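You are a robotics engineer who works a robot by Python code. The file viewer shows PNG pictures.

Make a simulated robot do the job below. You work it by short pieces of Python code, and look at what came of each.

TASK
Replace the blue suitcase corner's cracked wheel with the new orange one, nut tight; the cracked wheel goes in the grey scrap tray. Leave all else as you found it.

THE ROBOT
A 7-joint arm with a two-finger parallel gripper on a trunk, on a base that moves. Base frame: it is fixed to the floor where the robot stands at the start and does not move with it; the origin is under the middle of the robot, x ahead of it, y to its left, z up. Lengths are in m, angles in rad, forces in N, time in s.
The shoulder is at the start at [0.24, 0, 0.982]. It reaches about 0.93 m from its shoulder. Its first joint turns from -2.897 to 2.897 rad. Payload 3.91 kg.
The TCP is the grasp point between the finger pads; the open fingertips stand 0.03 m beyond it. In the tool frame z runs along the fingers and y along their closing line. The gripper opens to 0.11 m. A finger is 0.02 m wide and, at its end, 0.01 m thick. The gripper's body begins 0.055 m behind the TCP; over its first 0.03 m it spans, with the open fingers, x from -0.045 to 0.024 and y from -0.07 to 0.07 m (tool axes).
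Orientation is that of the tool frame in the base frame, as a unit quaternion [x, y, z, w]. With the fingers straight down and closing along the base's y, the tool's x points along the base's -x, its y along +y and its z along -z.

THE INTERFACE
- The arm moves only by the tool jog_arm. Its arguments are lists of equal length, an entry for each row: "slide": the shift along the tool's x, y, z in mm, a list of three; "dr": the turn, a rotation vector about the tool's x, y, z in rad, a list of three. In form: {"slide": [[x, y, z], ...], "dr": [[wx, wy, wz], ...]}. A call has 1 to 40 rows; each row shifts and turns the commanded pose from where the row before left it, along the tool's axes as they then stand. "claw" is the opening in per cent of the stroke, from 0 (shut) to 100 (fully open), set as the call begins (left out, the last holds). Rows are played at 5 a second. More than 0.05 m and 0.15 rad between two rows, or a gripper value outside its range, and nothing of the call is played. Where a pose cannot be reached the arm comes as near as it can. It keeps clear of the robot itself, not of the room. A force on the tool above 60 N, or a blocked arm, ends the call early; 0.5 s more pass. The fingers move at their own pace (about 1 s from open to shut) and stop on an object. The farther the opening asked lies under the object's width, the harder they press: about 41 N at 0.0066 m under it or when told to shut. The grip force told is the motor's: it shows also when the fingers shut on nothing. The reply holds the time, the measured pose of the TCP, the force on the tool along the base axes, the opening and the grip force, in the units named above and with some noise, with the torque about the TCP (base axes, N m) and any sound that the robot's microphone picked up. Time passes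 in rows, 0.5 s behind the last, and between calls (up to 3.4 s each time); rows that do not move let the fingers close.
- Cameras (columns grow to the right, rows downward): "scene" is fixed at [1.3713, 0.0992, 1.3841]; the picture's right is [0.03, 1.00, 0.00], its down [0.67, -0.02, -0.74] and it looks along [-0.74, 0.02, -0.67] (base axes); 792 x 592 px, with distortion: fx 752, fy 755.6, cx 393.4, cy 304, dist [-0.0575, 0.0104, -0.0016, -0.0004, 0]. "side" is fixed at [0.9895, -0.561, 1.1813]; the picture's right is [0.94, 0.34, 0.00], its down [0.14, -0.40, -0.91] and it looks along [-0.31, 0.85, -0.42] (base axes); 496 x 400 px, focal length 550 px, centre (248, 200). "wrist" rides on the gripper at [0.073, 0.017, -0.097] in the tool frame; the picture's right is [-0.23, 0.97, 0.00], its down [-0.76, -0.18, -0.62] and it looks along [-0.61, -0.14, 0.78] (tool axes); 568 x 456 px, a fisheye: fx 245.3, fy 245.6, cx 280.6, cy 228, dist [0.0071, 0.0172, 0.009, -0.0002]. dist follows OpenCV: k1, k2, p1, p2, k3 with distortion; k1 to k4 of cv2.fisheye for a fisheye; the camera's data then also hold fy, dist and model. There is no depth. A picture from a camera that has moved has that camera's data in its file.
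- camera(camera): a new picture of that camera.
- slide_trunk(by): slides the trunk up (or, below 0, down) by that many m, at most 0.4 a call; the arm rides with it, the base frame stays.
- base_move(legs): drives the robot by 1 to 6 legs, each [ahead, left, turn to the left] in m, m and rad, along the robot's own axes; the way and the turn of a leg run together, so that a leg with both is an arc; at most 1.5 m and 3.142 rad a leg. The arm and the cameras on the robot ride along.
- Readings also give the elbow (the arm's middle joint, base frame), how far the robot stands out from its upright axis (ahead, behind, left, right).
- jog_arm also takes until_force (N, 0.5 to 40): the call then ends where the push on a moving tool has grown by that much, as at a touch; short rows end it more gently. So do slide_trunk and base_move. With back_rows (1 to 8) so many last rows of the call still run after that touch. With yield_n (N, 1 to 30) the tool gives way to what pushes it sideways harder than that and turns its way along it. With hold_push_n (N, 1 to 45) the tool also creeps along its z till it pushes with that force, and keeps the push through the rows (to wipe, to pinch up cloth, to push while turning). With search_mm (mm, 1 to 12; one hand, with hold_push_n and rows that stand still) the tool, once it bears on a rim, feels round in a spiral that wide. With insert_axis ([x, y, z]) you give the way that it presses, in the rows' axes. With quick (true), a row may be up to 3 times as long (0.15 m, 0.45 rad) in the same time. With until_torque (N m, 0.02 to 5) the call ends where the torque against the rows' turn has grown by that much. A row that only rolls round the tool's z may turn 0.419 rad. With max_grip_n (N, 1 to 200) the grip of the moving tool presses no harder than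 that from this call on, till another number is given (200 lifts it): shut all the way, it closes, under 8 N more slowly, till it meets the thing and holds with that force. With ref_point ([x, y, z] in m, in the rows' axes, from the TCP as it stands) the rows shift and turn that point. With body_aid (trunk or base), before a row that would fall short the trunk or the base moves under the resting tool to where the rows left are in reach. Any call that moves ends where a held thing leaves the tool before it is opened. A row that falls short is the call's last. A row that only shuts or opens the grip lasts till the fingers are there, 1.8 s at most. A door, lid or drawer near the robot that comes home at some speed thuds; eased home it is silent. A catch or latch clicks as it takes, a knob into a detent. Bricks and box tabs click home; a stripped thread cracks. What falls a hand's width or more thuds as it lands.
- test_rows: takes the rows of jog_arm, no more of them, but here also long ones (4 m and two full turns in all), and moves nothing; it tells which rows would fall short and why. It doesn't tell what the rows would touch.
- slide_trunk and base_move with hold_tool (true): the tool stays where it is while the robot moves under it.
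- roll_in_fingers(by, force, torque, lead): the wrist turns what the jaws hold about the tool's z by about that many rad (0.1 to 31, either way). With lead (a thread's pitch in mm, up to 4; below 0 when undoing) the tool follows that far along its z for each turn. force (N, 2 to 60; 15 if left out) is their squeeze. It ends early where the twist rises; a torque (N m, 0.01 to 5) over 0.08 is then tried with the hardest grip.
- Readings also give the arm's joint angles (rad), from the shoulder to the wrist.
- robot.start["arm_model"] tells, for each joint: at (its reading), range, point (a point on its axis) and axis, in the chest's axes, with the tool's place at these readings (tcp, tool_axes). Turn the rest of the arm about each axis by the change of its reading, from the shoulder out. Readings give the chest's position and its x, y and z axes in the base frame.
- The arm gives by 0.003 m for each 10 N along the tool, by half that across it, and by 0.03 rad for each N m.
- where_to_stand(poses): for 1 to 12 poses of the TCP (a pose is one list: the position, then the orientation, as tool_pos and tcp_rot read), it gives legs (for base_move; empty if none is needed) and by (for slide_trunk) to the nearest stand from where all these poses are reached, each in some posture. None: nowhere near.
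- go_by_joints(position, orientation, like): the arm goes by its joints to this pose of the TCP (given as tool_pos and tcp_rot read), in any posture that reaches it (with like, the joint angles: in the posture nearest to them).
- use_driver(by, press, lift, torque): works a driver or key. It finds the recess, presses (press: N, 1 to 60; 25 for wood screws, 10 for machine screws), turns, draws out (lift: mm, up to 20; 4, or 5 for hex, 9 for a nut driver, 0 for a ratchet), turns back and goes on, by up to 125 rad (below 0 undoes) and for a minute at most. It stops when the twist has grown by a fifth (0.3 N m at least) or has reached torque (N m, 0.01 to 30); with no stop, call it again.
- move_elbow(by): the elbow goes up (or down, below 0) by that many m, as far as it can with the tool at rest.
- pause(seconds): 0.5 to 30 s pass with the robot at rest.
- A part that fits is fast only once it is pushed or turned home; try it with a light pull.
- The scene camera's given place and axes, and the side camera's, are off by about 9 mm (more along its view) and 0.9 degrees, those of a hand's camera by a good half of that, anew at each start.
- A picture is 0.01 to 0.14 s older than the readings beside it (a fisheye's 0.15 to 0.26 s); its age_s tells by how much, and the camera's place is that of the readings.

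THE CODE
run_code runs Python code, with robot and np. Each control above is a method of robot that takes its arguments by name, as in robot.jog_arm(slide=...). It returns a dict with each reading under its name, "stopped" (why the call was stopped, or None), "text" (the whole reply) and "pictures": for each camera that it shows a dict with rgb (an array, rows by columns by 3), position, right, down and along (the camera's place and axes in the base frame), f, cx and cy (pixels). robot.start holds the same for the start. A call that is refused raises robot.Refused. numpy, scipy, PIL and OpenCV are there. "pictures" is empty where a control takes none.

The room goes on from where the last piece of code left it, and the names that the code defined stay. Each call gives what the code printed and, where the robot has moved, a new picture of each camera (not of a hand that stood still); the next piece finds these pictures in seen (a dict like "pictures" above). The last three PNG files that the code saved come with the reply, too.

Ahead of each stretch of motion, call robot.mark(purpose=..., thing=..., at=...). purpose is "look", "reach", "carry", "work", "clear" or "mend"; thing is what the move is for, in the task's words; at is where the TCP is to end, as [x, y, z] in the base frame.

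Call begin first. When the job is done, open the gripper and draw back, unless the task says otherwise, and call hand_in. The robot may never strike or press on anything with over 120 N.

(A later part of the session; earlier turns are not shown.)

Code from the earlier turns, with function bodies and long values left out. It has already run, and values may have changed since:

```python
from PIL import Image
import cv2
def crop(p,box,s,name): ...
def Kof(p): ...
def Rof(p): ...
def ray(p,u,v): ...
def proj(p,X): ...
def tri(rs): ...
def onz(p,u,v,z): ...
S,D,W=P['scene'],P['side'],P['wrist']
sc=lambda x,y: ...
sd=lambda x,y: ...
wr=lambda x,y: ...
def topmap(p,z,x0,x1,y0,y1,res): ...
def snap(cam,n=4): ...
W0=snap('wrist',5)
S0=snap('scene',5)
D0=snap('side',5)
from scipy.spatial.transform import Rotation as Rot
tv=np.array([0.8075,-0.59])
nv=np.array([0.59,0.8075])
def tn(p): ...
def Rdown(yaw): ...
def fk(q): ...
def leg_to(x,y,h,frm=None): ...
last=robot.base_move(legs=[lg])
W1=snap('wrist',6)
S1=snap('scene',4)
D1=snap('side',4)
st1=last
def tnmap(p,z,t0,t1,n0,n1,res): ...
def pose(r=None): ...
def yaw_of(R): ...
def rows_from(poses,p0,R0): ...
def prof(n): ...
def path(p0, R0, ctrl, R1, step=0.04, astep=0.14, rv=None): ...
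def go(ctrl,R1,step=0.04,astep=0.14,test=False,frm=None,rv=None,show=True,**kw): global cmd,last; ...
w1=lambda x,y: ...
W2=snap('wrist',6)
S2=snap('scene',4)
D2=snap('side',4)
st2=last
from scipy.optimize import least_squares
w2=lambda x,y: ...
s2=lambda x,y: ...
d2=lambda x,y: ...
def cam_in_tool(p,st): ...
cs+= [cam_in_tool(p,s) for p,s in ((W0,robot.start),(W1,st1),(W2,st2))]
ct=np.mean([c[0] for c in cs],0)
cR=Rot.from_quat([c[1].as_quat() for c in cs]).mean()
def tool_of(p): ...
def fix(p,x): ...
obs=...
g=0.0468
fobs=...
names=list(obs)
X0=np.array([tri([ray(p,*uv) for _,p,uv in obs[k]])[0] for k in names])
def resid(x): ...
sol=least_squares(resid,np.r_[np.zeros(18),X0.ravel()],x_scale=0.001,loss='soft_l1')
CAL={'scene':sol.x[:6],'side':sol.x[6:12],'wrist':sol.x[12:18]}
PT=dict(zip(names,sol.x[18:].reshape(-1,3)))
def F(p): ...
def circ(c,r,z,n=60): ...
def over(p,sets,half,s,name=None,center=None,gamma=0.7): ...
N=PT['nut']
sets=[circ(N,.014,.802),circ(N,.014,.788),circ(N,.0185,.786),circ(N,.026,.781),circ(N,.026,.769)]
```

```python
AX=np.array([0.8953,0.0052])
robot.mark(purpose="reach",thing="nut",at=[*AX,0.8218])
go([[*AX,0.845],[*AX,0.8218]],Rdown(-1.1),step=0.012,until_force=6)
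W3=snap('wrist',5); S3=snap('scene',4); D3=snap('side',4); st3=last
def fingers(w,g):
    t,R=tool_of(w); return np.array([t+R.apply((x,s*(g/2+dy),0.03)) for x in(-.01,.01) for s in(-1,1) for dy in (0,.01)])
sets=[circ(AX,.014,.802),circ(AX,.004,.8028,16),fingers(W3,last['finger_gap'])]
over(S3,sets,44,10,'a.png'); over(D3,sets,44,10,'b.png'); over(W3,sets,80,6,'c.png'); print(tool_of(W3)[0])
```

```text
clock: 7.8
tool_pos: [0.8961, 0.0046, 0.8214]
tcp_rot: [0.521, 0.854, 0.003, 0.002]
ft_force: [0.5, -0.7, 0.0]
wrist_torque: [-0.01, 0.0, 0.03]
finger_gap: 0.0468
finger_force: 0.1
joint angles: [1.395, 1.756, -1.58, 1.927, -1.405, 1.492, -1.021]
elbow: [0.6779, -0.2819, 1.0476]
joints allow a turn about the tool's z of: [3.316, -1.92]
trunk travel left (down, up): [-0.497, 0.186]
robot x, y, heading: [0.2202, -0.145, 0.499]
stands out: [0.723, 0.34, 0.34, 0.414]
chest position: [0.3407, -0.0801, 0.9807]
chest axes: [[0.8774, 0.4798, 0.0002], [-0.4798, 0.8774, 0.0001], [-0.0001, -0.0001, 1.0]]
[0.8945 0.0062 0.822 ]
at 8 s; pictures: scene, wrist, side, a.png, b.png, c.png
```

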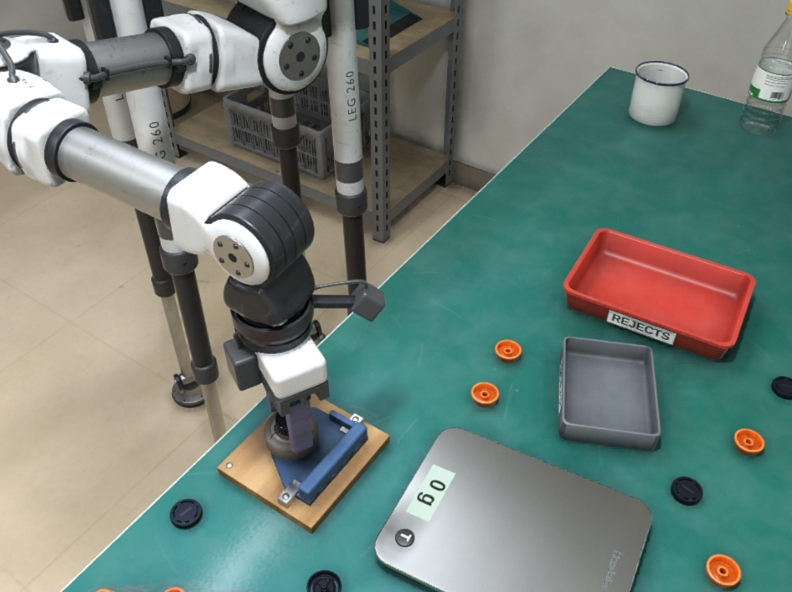

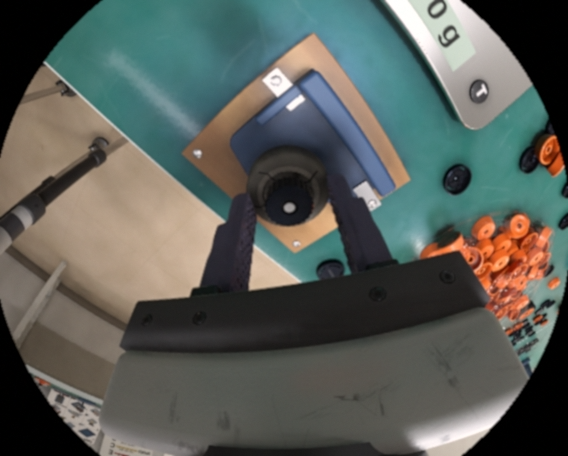

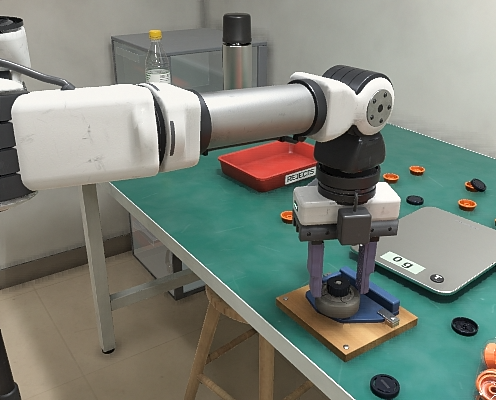

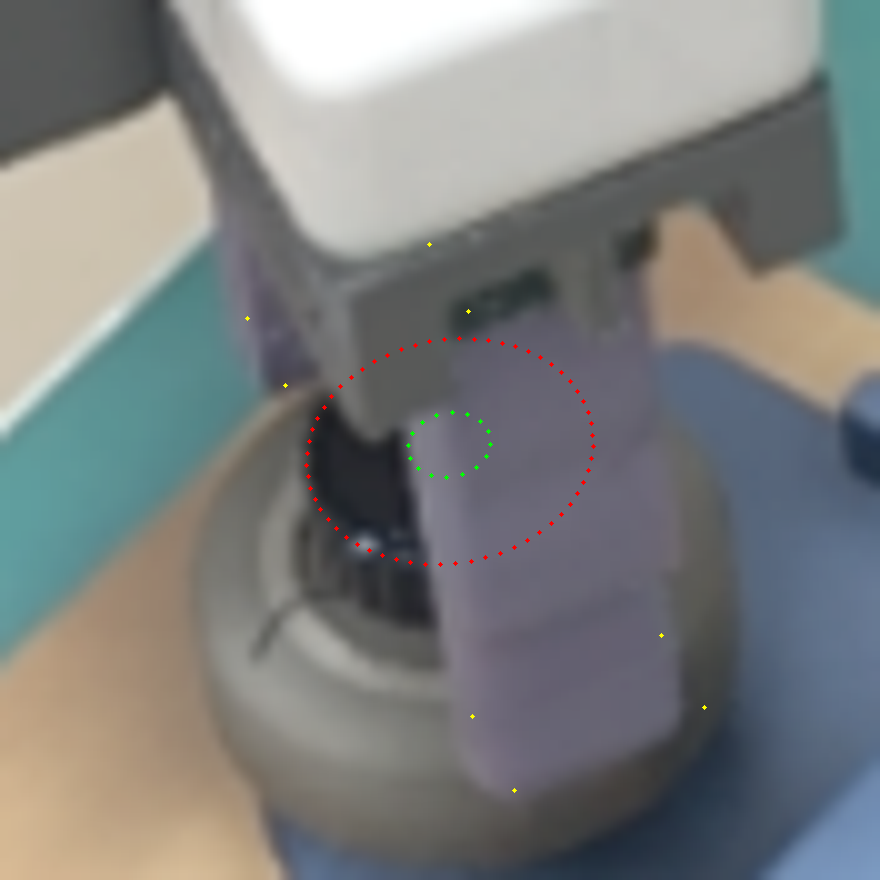

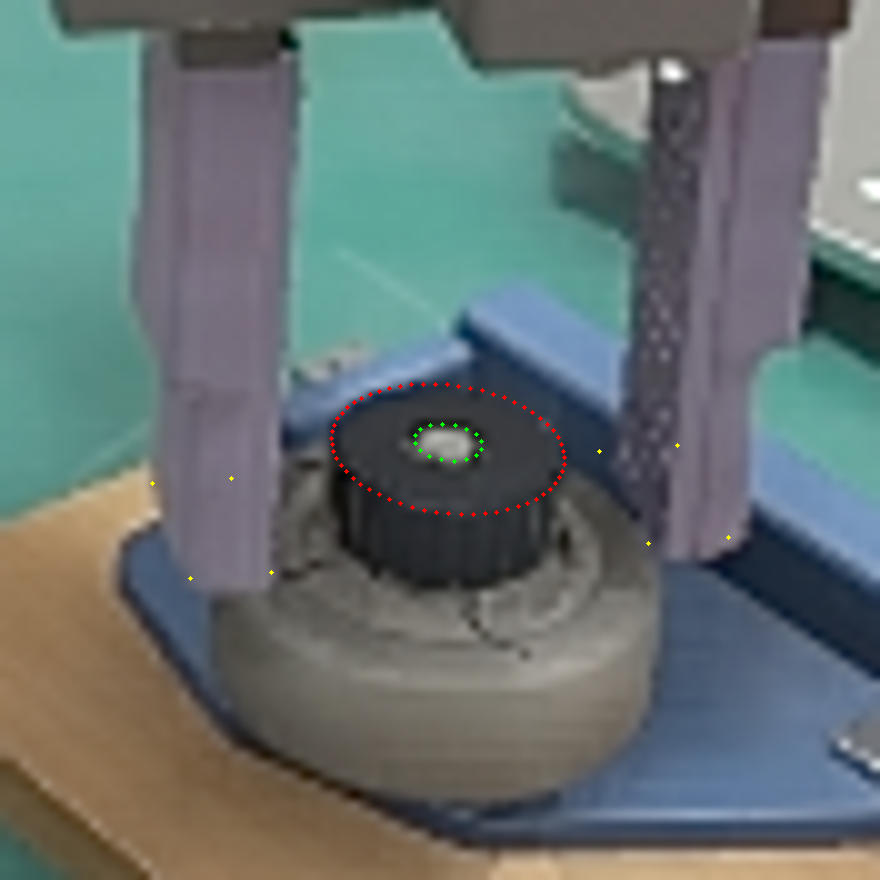

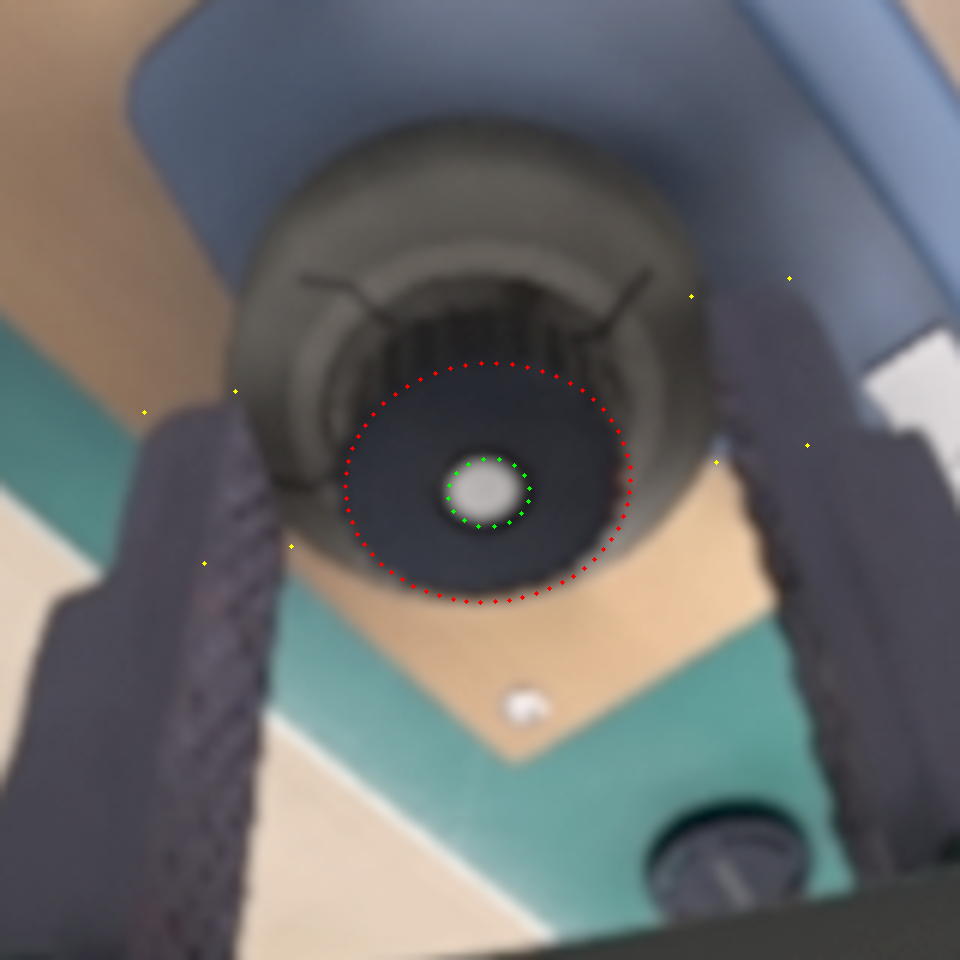

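```python
for i in range(4):
    r=robot.camera(camera='wrist'); p=r['pictures']['wrist']; t,R=tool_of(p); print(t,R.as_quat(),p['position'],r.get('tool_pos'),r.get('tcp_rot'),r.get('clock'))
print(r['text'])
def fkw(st):
    t,Rm,_=fk(st['joint angles']); C=np.array(st['chest axes']).T; return np.array(st['chest position'])+C@t,Rot.from_matrix(C@Rm).as_quat()
for s,w in ((robot.start,W0),(st1,W1),(st2,W2),(st3,W3)): print(s['tool_pos'],tool_of(w)[0],fkw(s),tool_of(w)[1].as_quat())
```

```text
[0.8945 0.0062 0.822 ] [-0.5205 -0.8538 -0.0032 -0.0022] [0.8767 0.0785 0.919 ] None None None
[0.8945 0.0062 0.822 ] [-0.5205 -0.8538 -0.0032 -0.0022] [0.8767 0.0785 0.919 ] None None None
[0.8945 0.0062 0.822 ] [-0.5205 -0.8538 -0.0032 -0.0022] [0.8767 0.0785 0.919 ] None None None
[0.8945 0.0062 0.822 ] [-0.5205 -0.8538 -0.0032 -0.0022] [0.8767 0.0785 0.919 ] None None None
taken
[0.6542, -0.1259, 1.0068] [ 0.6542 -0.1263  1.0068] (array([ 0.6546, -0.1251,  1.0081]), array([0.0006, 1.    , 0.0005, 0.0005])) [ 0.0002 -1.     -0.0002 -0.0007]
[0.8528, 0.0569, 1.0069] [0.8528 0.0572 1.0073] (array([0.8524, 0.0568, 1.0057]), array([-0.247 ,  0.969 ,  0.0007,  0.0002])) [ 0.2471 -0.969   0.001  -0.0011]
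[0.8994, 0.0117, 0.8646] [0.8999 0.012  0.8641] (array([0.8995, 0.0118, 0.8635]), array([ 0.5235,  0.852 , -0.0021, -0.0001])) [-0.5243 -0.8515  0.0015  0.0001]
[0.8961, 0.0046, 0.8214] [0.8945 0.0062 0.822 ] (array([0.8951, 0.0038, 0.8216]), array([0.5205, 0.8538, 0.0031, 0.0024])) [-0.5205 -0.8538 -0.0032 -0.0022]
at 8 s; pictures: none, as the robot has not moved
```

```python
robot.mark(purpose="work",thing="nut",at=[*AX,0.825])
last=robot.roll_in_fingers(by=-12.5,force=25,torque=1.0,lead=-1.5); print(last['text'])
W4=snap('wrist',4); S4=snap('scene',4); D4=snap('side',4); st4=last
sets=[circ(AX,.014,.802),circ(AX,.004,.8028,16),fingers(W4,last['finger_gap'])]
over(S4,sets,44,10,'a.png'); over(D4,sets,44,10,'b.png'); over(W4,sets,80,6,'c.png'); print(tool_of(W4)[0])
```

```text
clock: 39.2
tool_pos: [0.895, 0.0034, 0.8276]
tcp_rot: [0.545, 0.838, 0.009, -0.003]
ft_force: [-0.6, 0.4, -0.6]
mean force: [0.17, -0.08, -2.96]
wrist_torque: [-0.02, -0.01, 0.02]
finger_gap: 0.0401
finger_force: 0.0
joint angles: [1.403, 1.787, -1.588, 1.927, -1.368, 1.461, -0.976]
elbow: [0.6724, -0.2843, 1.0584]
trunk travel left (down, up): [-0.496, 0.186]
robot x, y, heading: [0.2202, -0.145, 0.499]
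stands out: [0.723, 0.34, 0.34, 0.413]
chest position: [0.3408, -0.08, 0.9807]
chest axes: [[0.8773, 0.4799, -0.0001], [-0.4799, 0.8773, 0.0], [0.0001, 0.0, 1.0]]
fingers rolled: -12.497
strokes: 6
[0.893  0.004  0.8277]
at 39 s; pictures: scene, wrist, side, a.png, b.png, c.png
```

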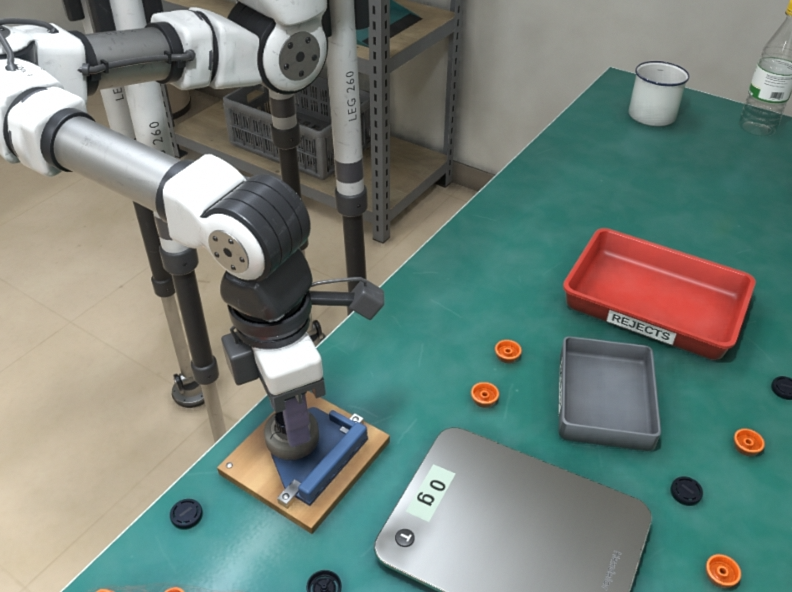

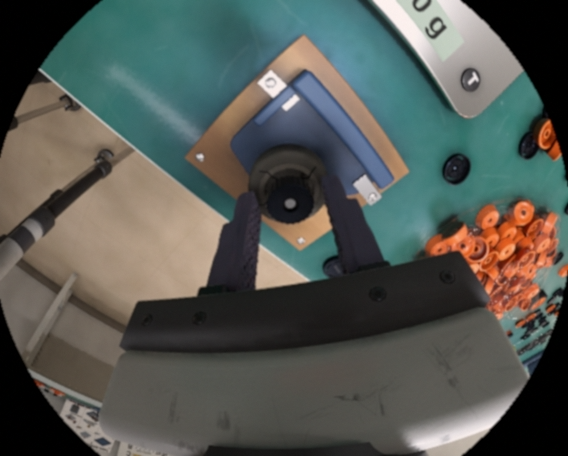

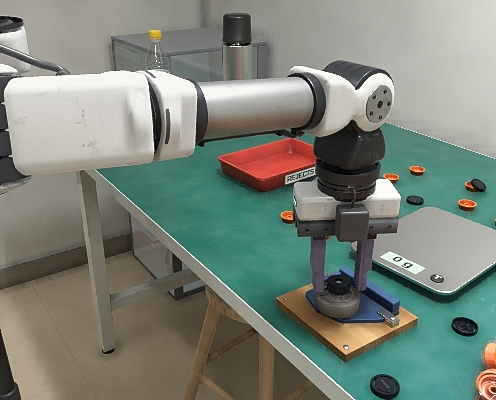

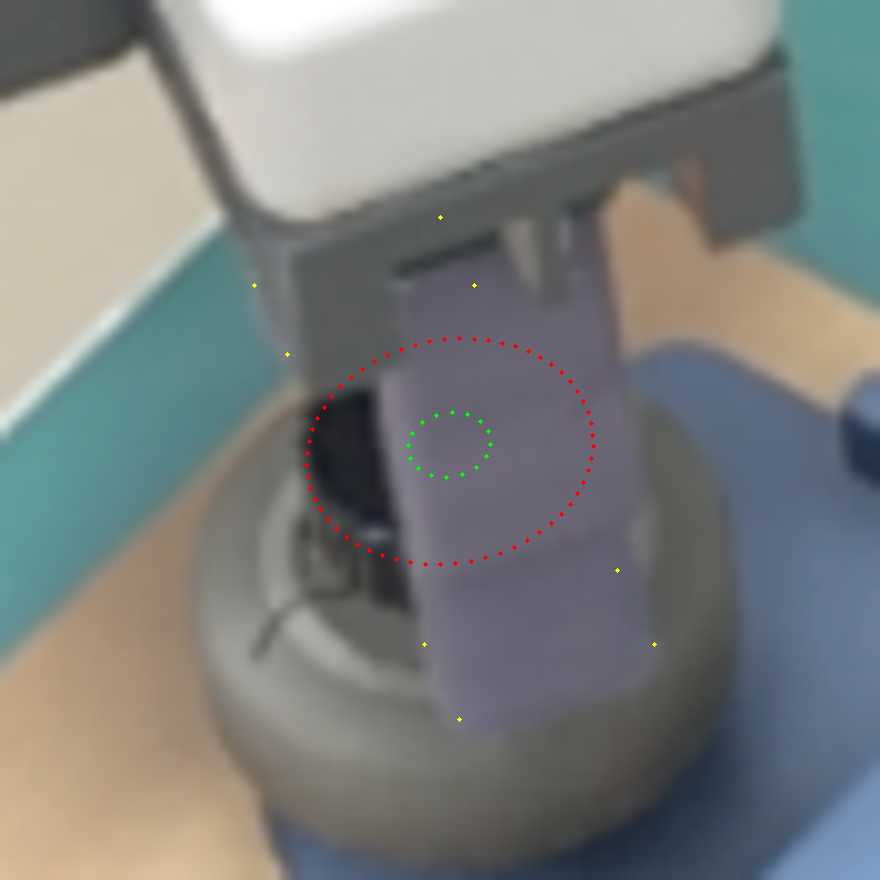

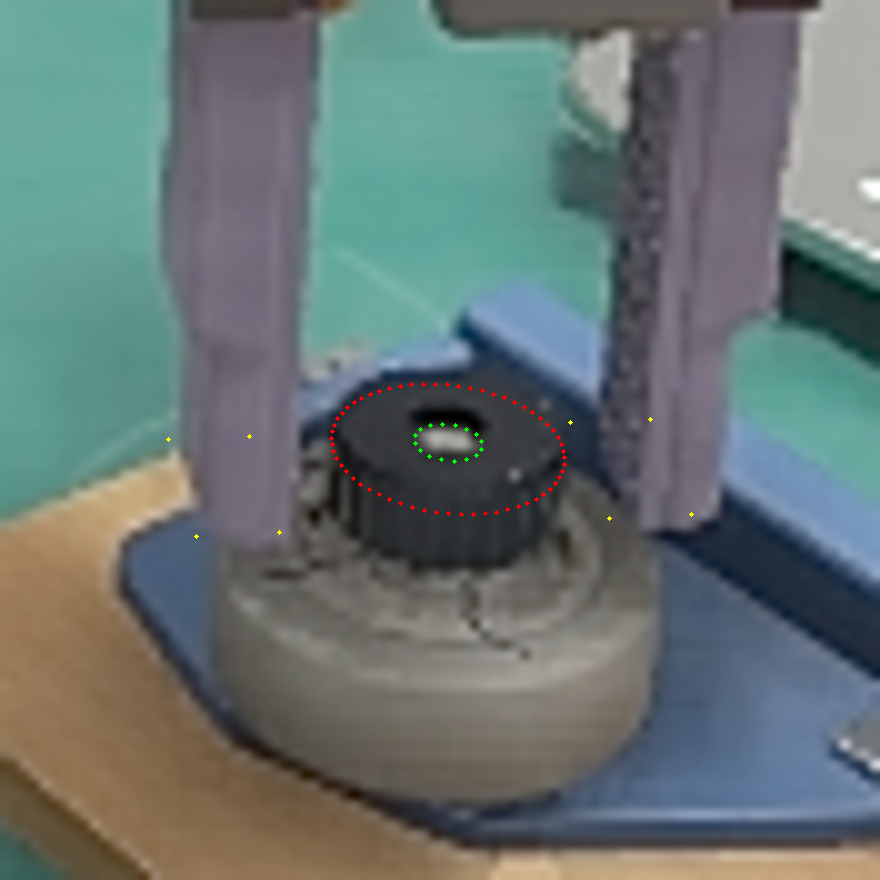

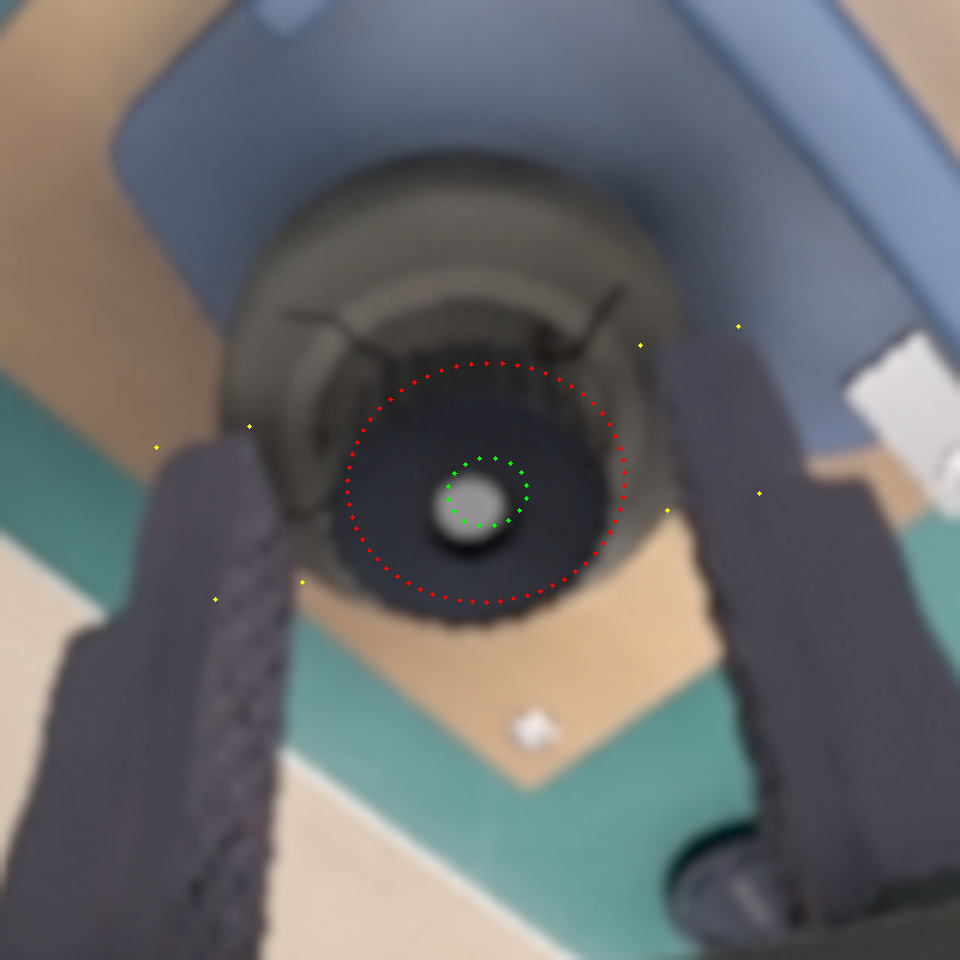

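```python
def best(st,w=None):
    ts=[np.array(st['tool_pos']),fkw(st)[0]]
    if w is not None: ts.append(tool_of(w)[0])
    return np.mean(ts,0),Rot.from_quat(st['tcp_rot'])
print(best(st4,W4)[0])
robot.mark(purpose="work",thing="nut",at=[*AX,0.83])
go([*AX,0.8235],Rdown(-1.15),frm=best(st4,W4))
last=robot.roll_in_fingers(by=-19,force=20,lead=-1.25); print(last['text'])
def look3(sets=None,half=44):
    global Wn,Sn,Dn
    Wn=snap('wrist',4); Sn=snap('scene',4); Dn=snap('side',4)
    if sets is not None:
        c=np.vstack(sets).mean(0)
        over(Sn,sets,half,440//half,'a.png',center=c); over(Dn,sets,half,440//half,'b.png',center=c); over(Wn,sets,80,6,'c.png',center=c)
    print('best',best(last,Wn)[0])
look3([circ(AX,.014,.802),circ(AX,.004,.8028,16)])
```

```text
[0.8942 0.0039 0.8273]
clock: 39.9
tool_pos: [0.8959, 0.0049, 0.8243]
tcp_rot: [0.545, 0.838, 0.002, 0.002]
ft_force: [0.4, -0.2, 0.1]
wrist_torque: [0.01, 0.0, 0.01]
finger_gap: 0.0401
finger_force: 0.1
joint angles: [1.391, 1.789, -1.602, 1.927, -1.381, 1.463, -0.965]
elbow: [0.6793, -0.284, 1.0552]
joints allow a turn about the tool's z of: [2.793, -1.92]
trunk travel left (down, up): [-0.496, 0.186]
robot x, y, heading: [0.2202, -0.145, 0.499]
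stands out: [0.724, 0.34, 0.34, 0.412]
chest position: [0.3407, -0.0801, 0.9807]
chest axes: [[0.8774, 0.4798, 0.0001], [-0.4798, 0.8774, 0.0], [-0.0001, -0.0001, 1.0]]
clock: 87.5
tool_pos: [0.895, 0.0051, 0.8284]
tcp_rot: [0.527, 0.85, 0.001, -0.001]
ft_force: [-0.5, 0.4, 0.5]
mean force: [-0.37, 0.2, -2.63]
wrist_torque: [-0.02, -0.02, -0.03]
finger_gap: 0.0402
finger_force: 0.2
joint angles: [1.388, 1.614, -1.471, 1.922, -1.494, 1.646, -0.993]
elbow: [0.6824, -0.2864, 1.0011]
trunk travel left (down, up): [-0.498, 0.184]
robot x, y, heading: [0.2202, -0.145, 0.499]
stands out: [0.723, 0.34, 0.34, 0.413]
chest position: [0.3412, -0.0803, 0.9836]
chest axes: [[0.8773, 0.4799, 0.0], [-0.4799, 0.8773, 0.0], [0.0, 0.0, 1.0]]
fingers rolled: -19.007
strokes: 8
best [0.8948 0.004  0.8288]
at 87 s; pictures: scene, wrist, side, a.png, b.png, c.png
```

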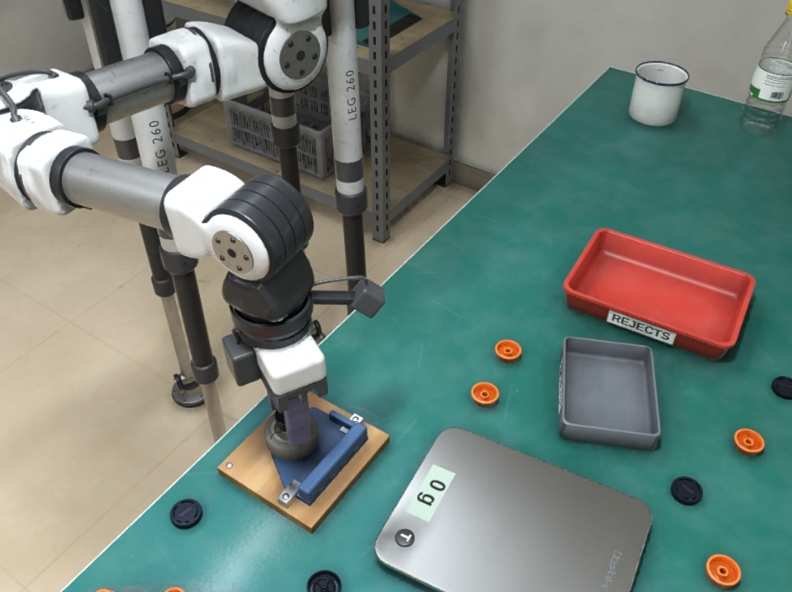

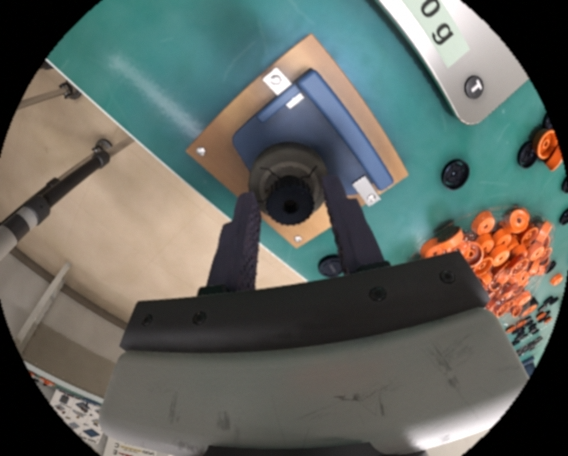

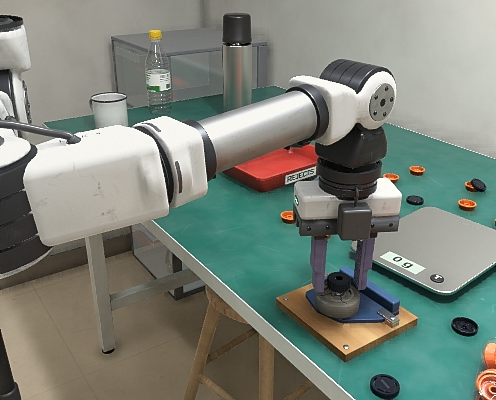

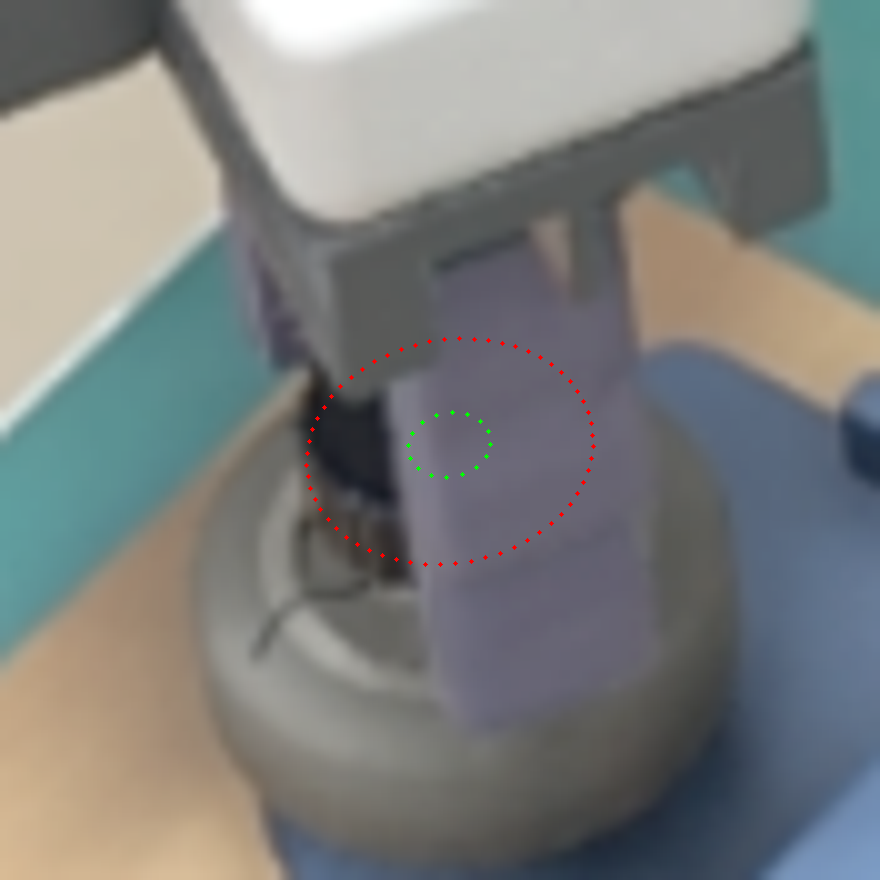

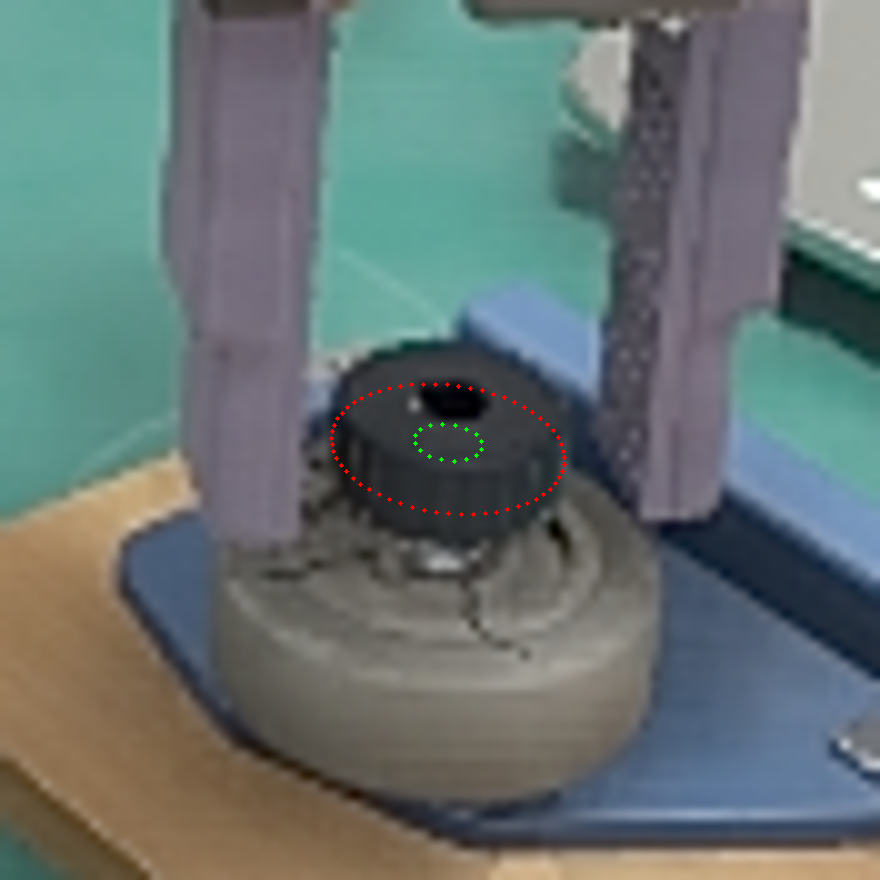

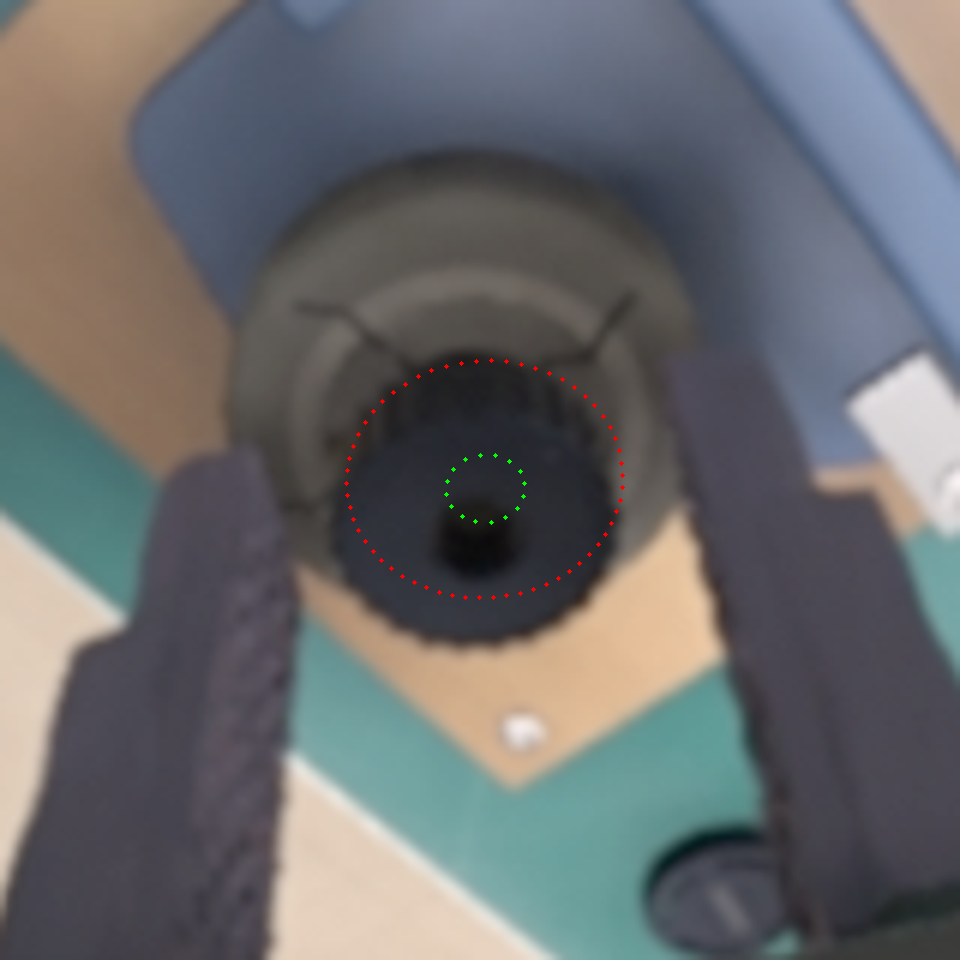

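```python
robot.mark(purpose="work",thing="nut",at=[*AX,0.835])
last=robot.roll_in_fingers(by=-31,force=20,lead=-1.25); print(last['text'])
look3([circ(AX,.014,.802),circ(AX,.004,.8028,16)])
```

```text
clock: 99.6
tool_pos: [0.8954, 0.0042, 0.8335]
tcp_rot: [-0.228, 0.974, 0.003, -0.002]
ft_force: [0.7, -0.1, 0.4]
wrist_torque: [0.02, 0.02, -0.01]
finger_gap: 0.0252
finger_force: 17.3
joint angles: [1.386, 1.625, -1.464, 1.915, -1.477, 1.649, -2.564]
elbow: [0.6841, -0.2873, 1.0037]
trunk travel left (down, up): [-0.498, 0.184]
robot x, y, heading: [0.2202, -0.145, 0.499]
stands out: [0.716, 0.34, 0.34, 0.413]
chest position: [0.3413, -0.0803, 0.9836]
chest axes: [[0.8773, 0.4799, 0.0], [-0.4799, 0.8773, 0.0], [0.0, 0.0, 1.0]]
fingers rolled: -4.712
strokes: 3
stopped: it has come off its thread and is still held
best [0.8957 0.0037 0.834 ]
at 100 s; pictures: scene, wrist, side, a.png, b.png, c.png
```

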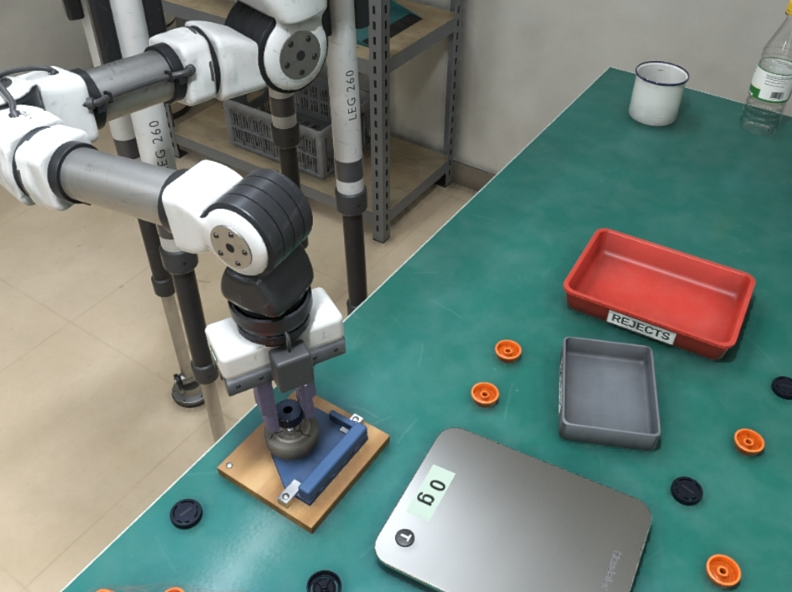

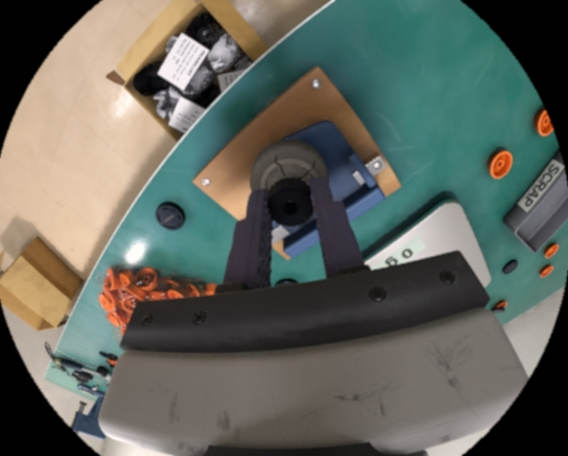

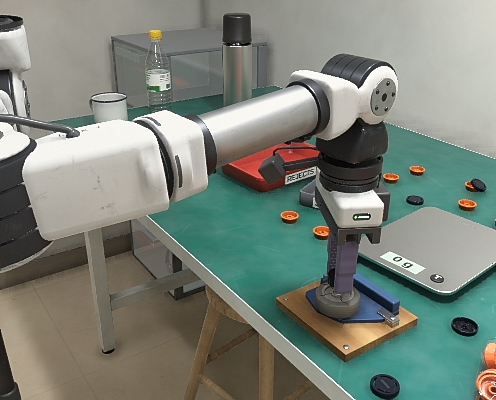

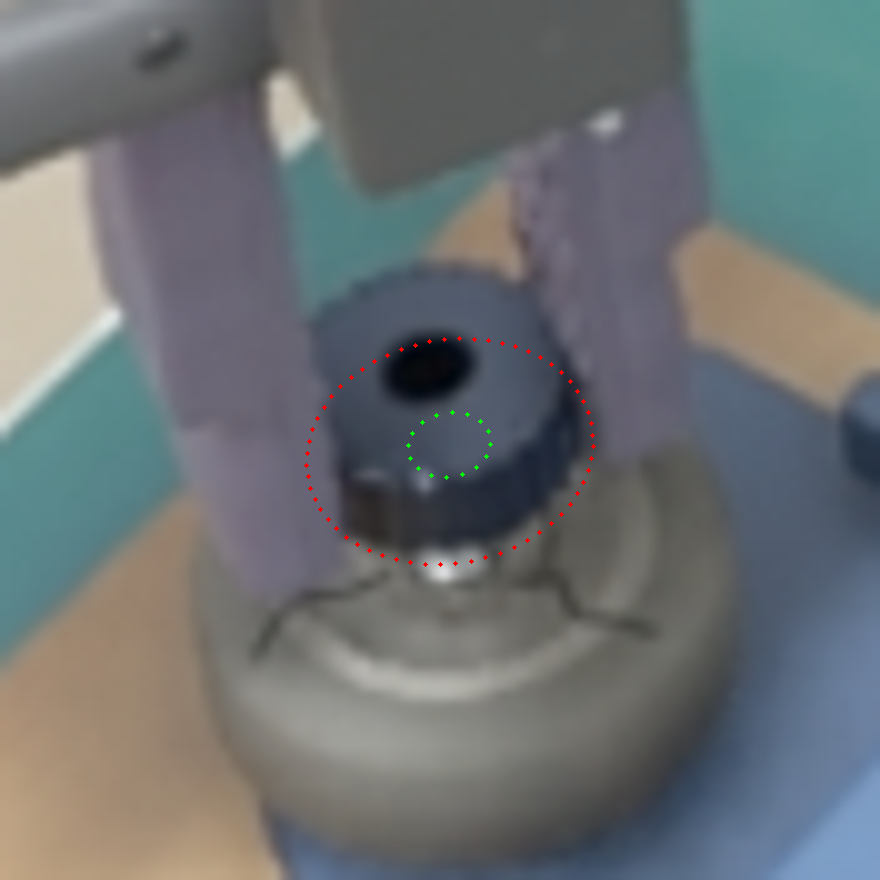

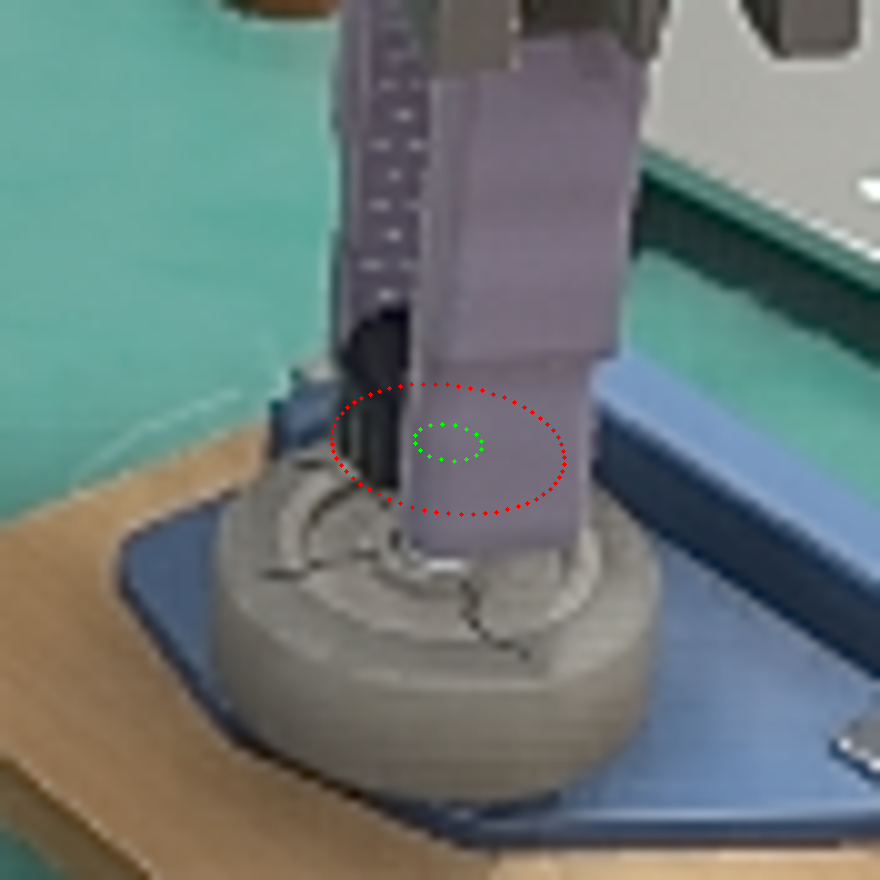

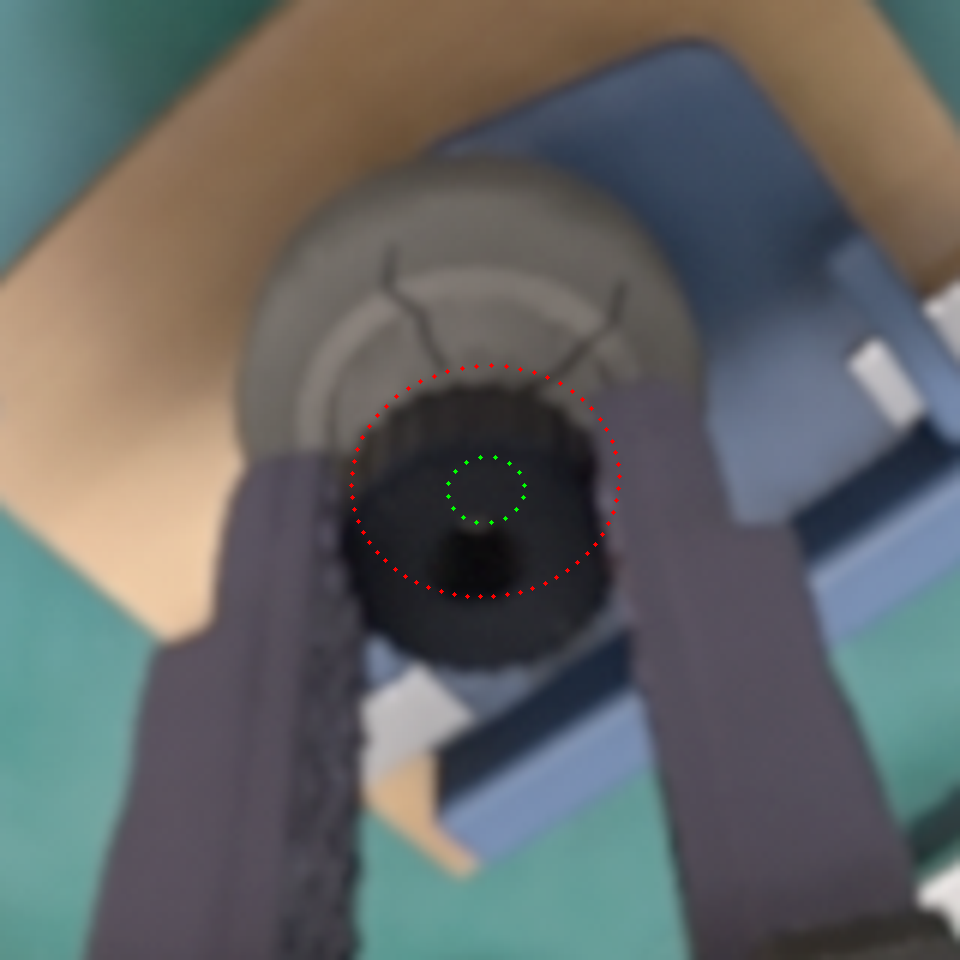

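```python
st5=last; W5,S5,D5=Wn,Sn,Dn
PK=0.57*tv+0.565*nv; print(PK)
def go_multi(segs,frm=None,test=False,show=True,**kw):
    # segs: list of (ctrl,R,step[,astep])
    global last,cmd
    p0,R0=frm if frm is not None else pose(); p,R=p0,R0; ps=[]
    for s in segs:
        c=s[0] if np.ndim(s[0])==2 else [s[0]]
        ps+=path(p,R,c,s[1],*s[2:]); p,R=ps[-1]
    sl,dr=rows_from(ps,p0,R0)
    if test: print(len(sl),robot.test_rows(slide=sl,dr=dr)['text']); return
    last=robot.jog_arm(slide=sl,dr=dr,**kw); cmd=ps[-1]
    if show: print(last['text'])
    return last
p0,R0=best(last,Wn)
robot.mark(purpose="carry",thing="nut",at=[*PK,0.782])
go_multi([(p0+[0,0,0.014],R0,0.008),([p0+[0,0,0.04],[*PK,0.88],[*PK,0.80]],Rdown(0.2),0.035)],frm=(p0,R0))
look3([circ(PK,.014,.7795),circ(PK,.014,.7675),circ(PK,.014,.749)])
crop(Sn,(250,390,340,480),10,'c.png')
```

```text
[0.7936 0.1199]
clock: 101.9
tool_pos: [0.7934, 0.1196, 0.8002]
tcp_rot: [-0.103, 0.995, -0.001, 0.0]
ft_force: [-0.6, 0.8, 0.5]
wrist_torque: [0.01, 0.0, -0.01]
finger_gap: 0.025
finger_force: 39.3
joint angles: [1.196, 1.642, -1.546, 2.178, -1.497, 1.552, -1.868]
elbow: [0.7286, -0.2335, 1.0106]
joints allow a turn about the tool's z of: [4.887, -1.047]
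trunk travel left (down, up): [-0.498, 0.184]
robot x, y, heading: [0.2202, -0.145, 0.499]
stands out: [0.684, 0.34, 0.34, 0.389]
chest position: [0.3412, -0.0803, 0.9836]
chest axes: [[0.8773, 0.4799, 0.0], [-0.4799, 0.8773, 0.0], [0.0, 0.0, 1.0]]
best [0.7934 0.1201 0.8005]
at 102 s; pictures: scene, wrist, side, a.png, b.png, c.png
```

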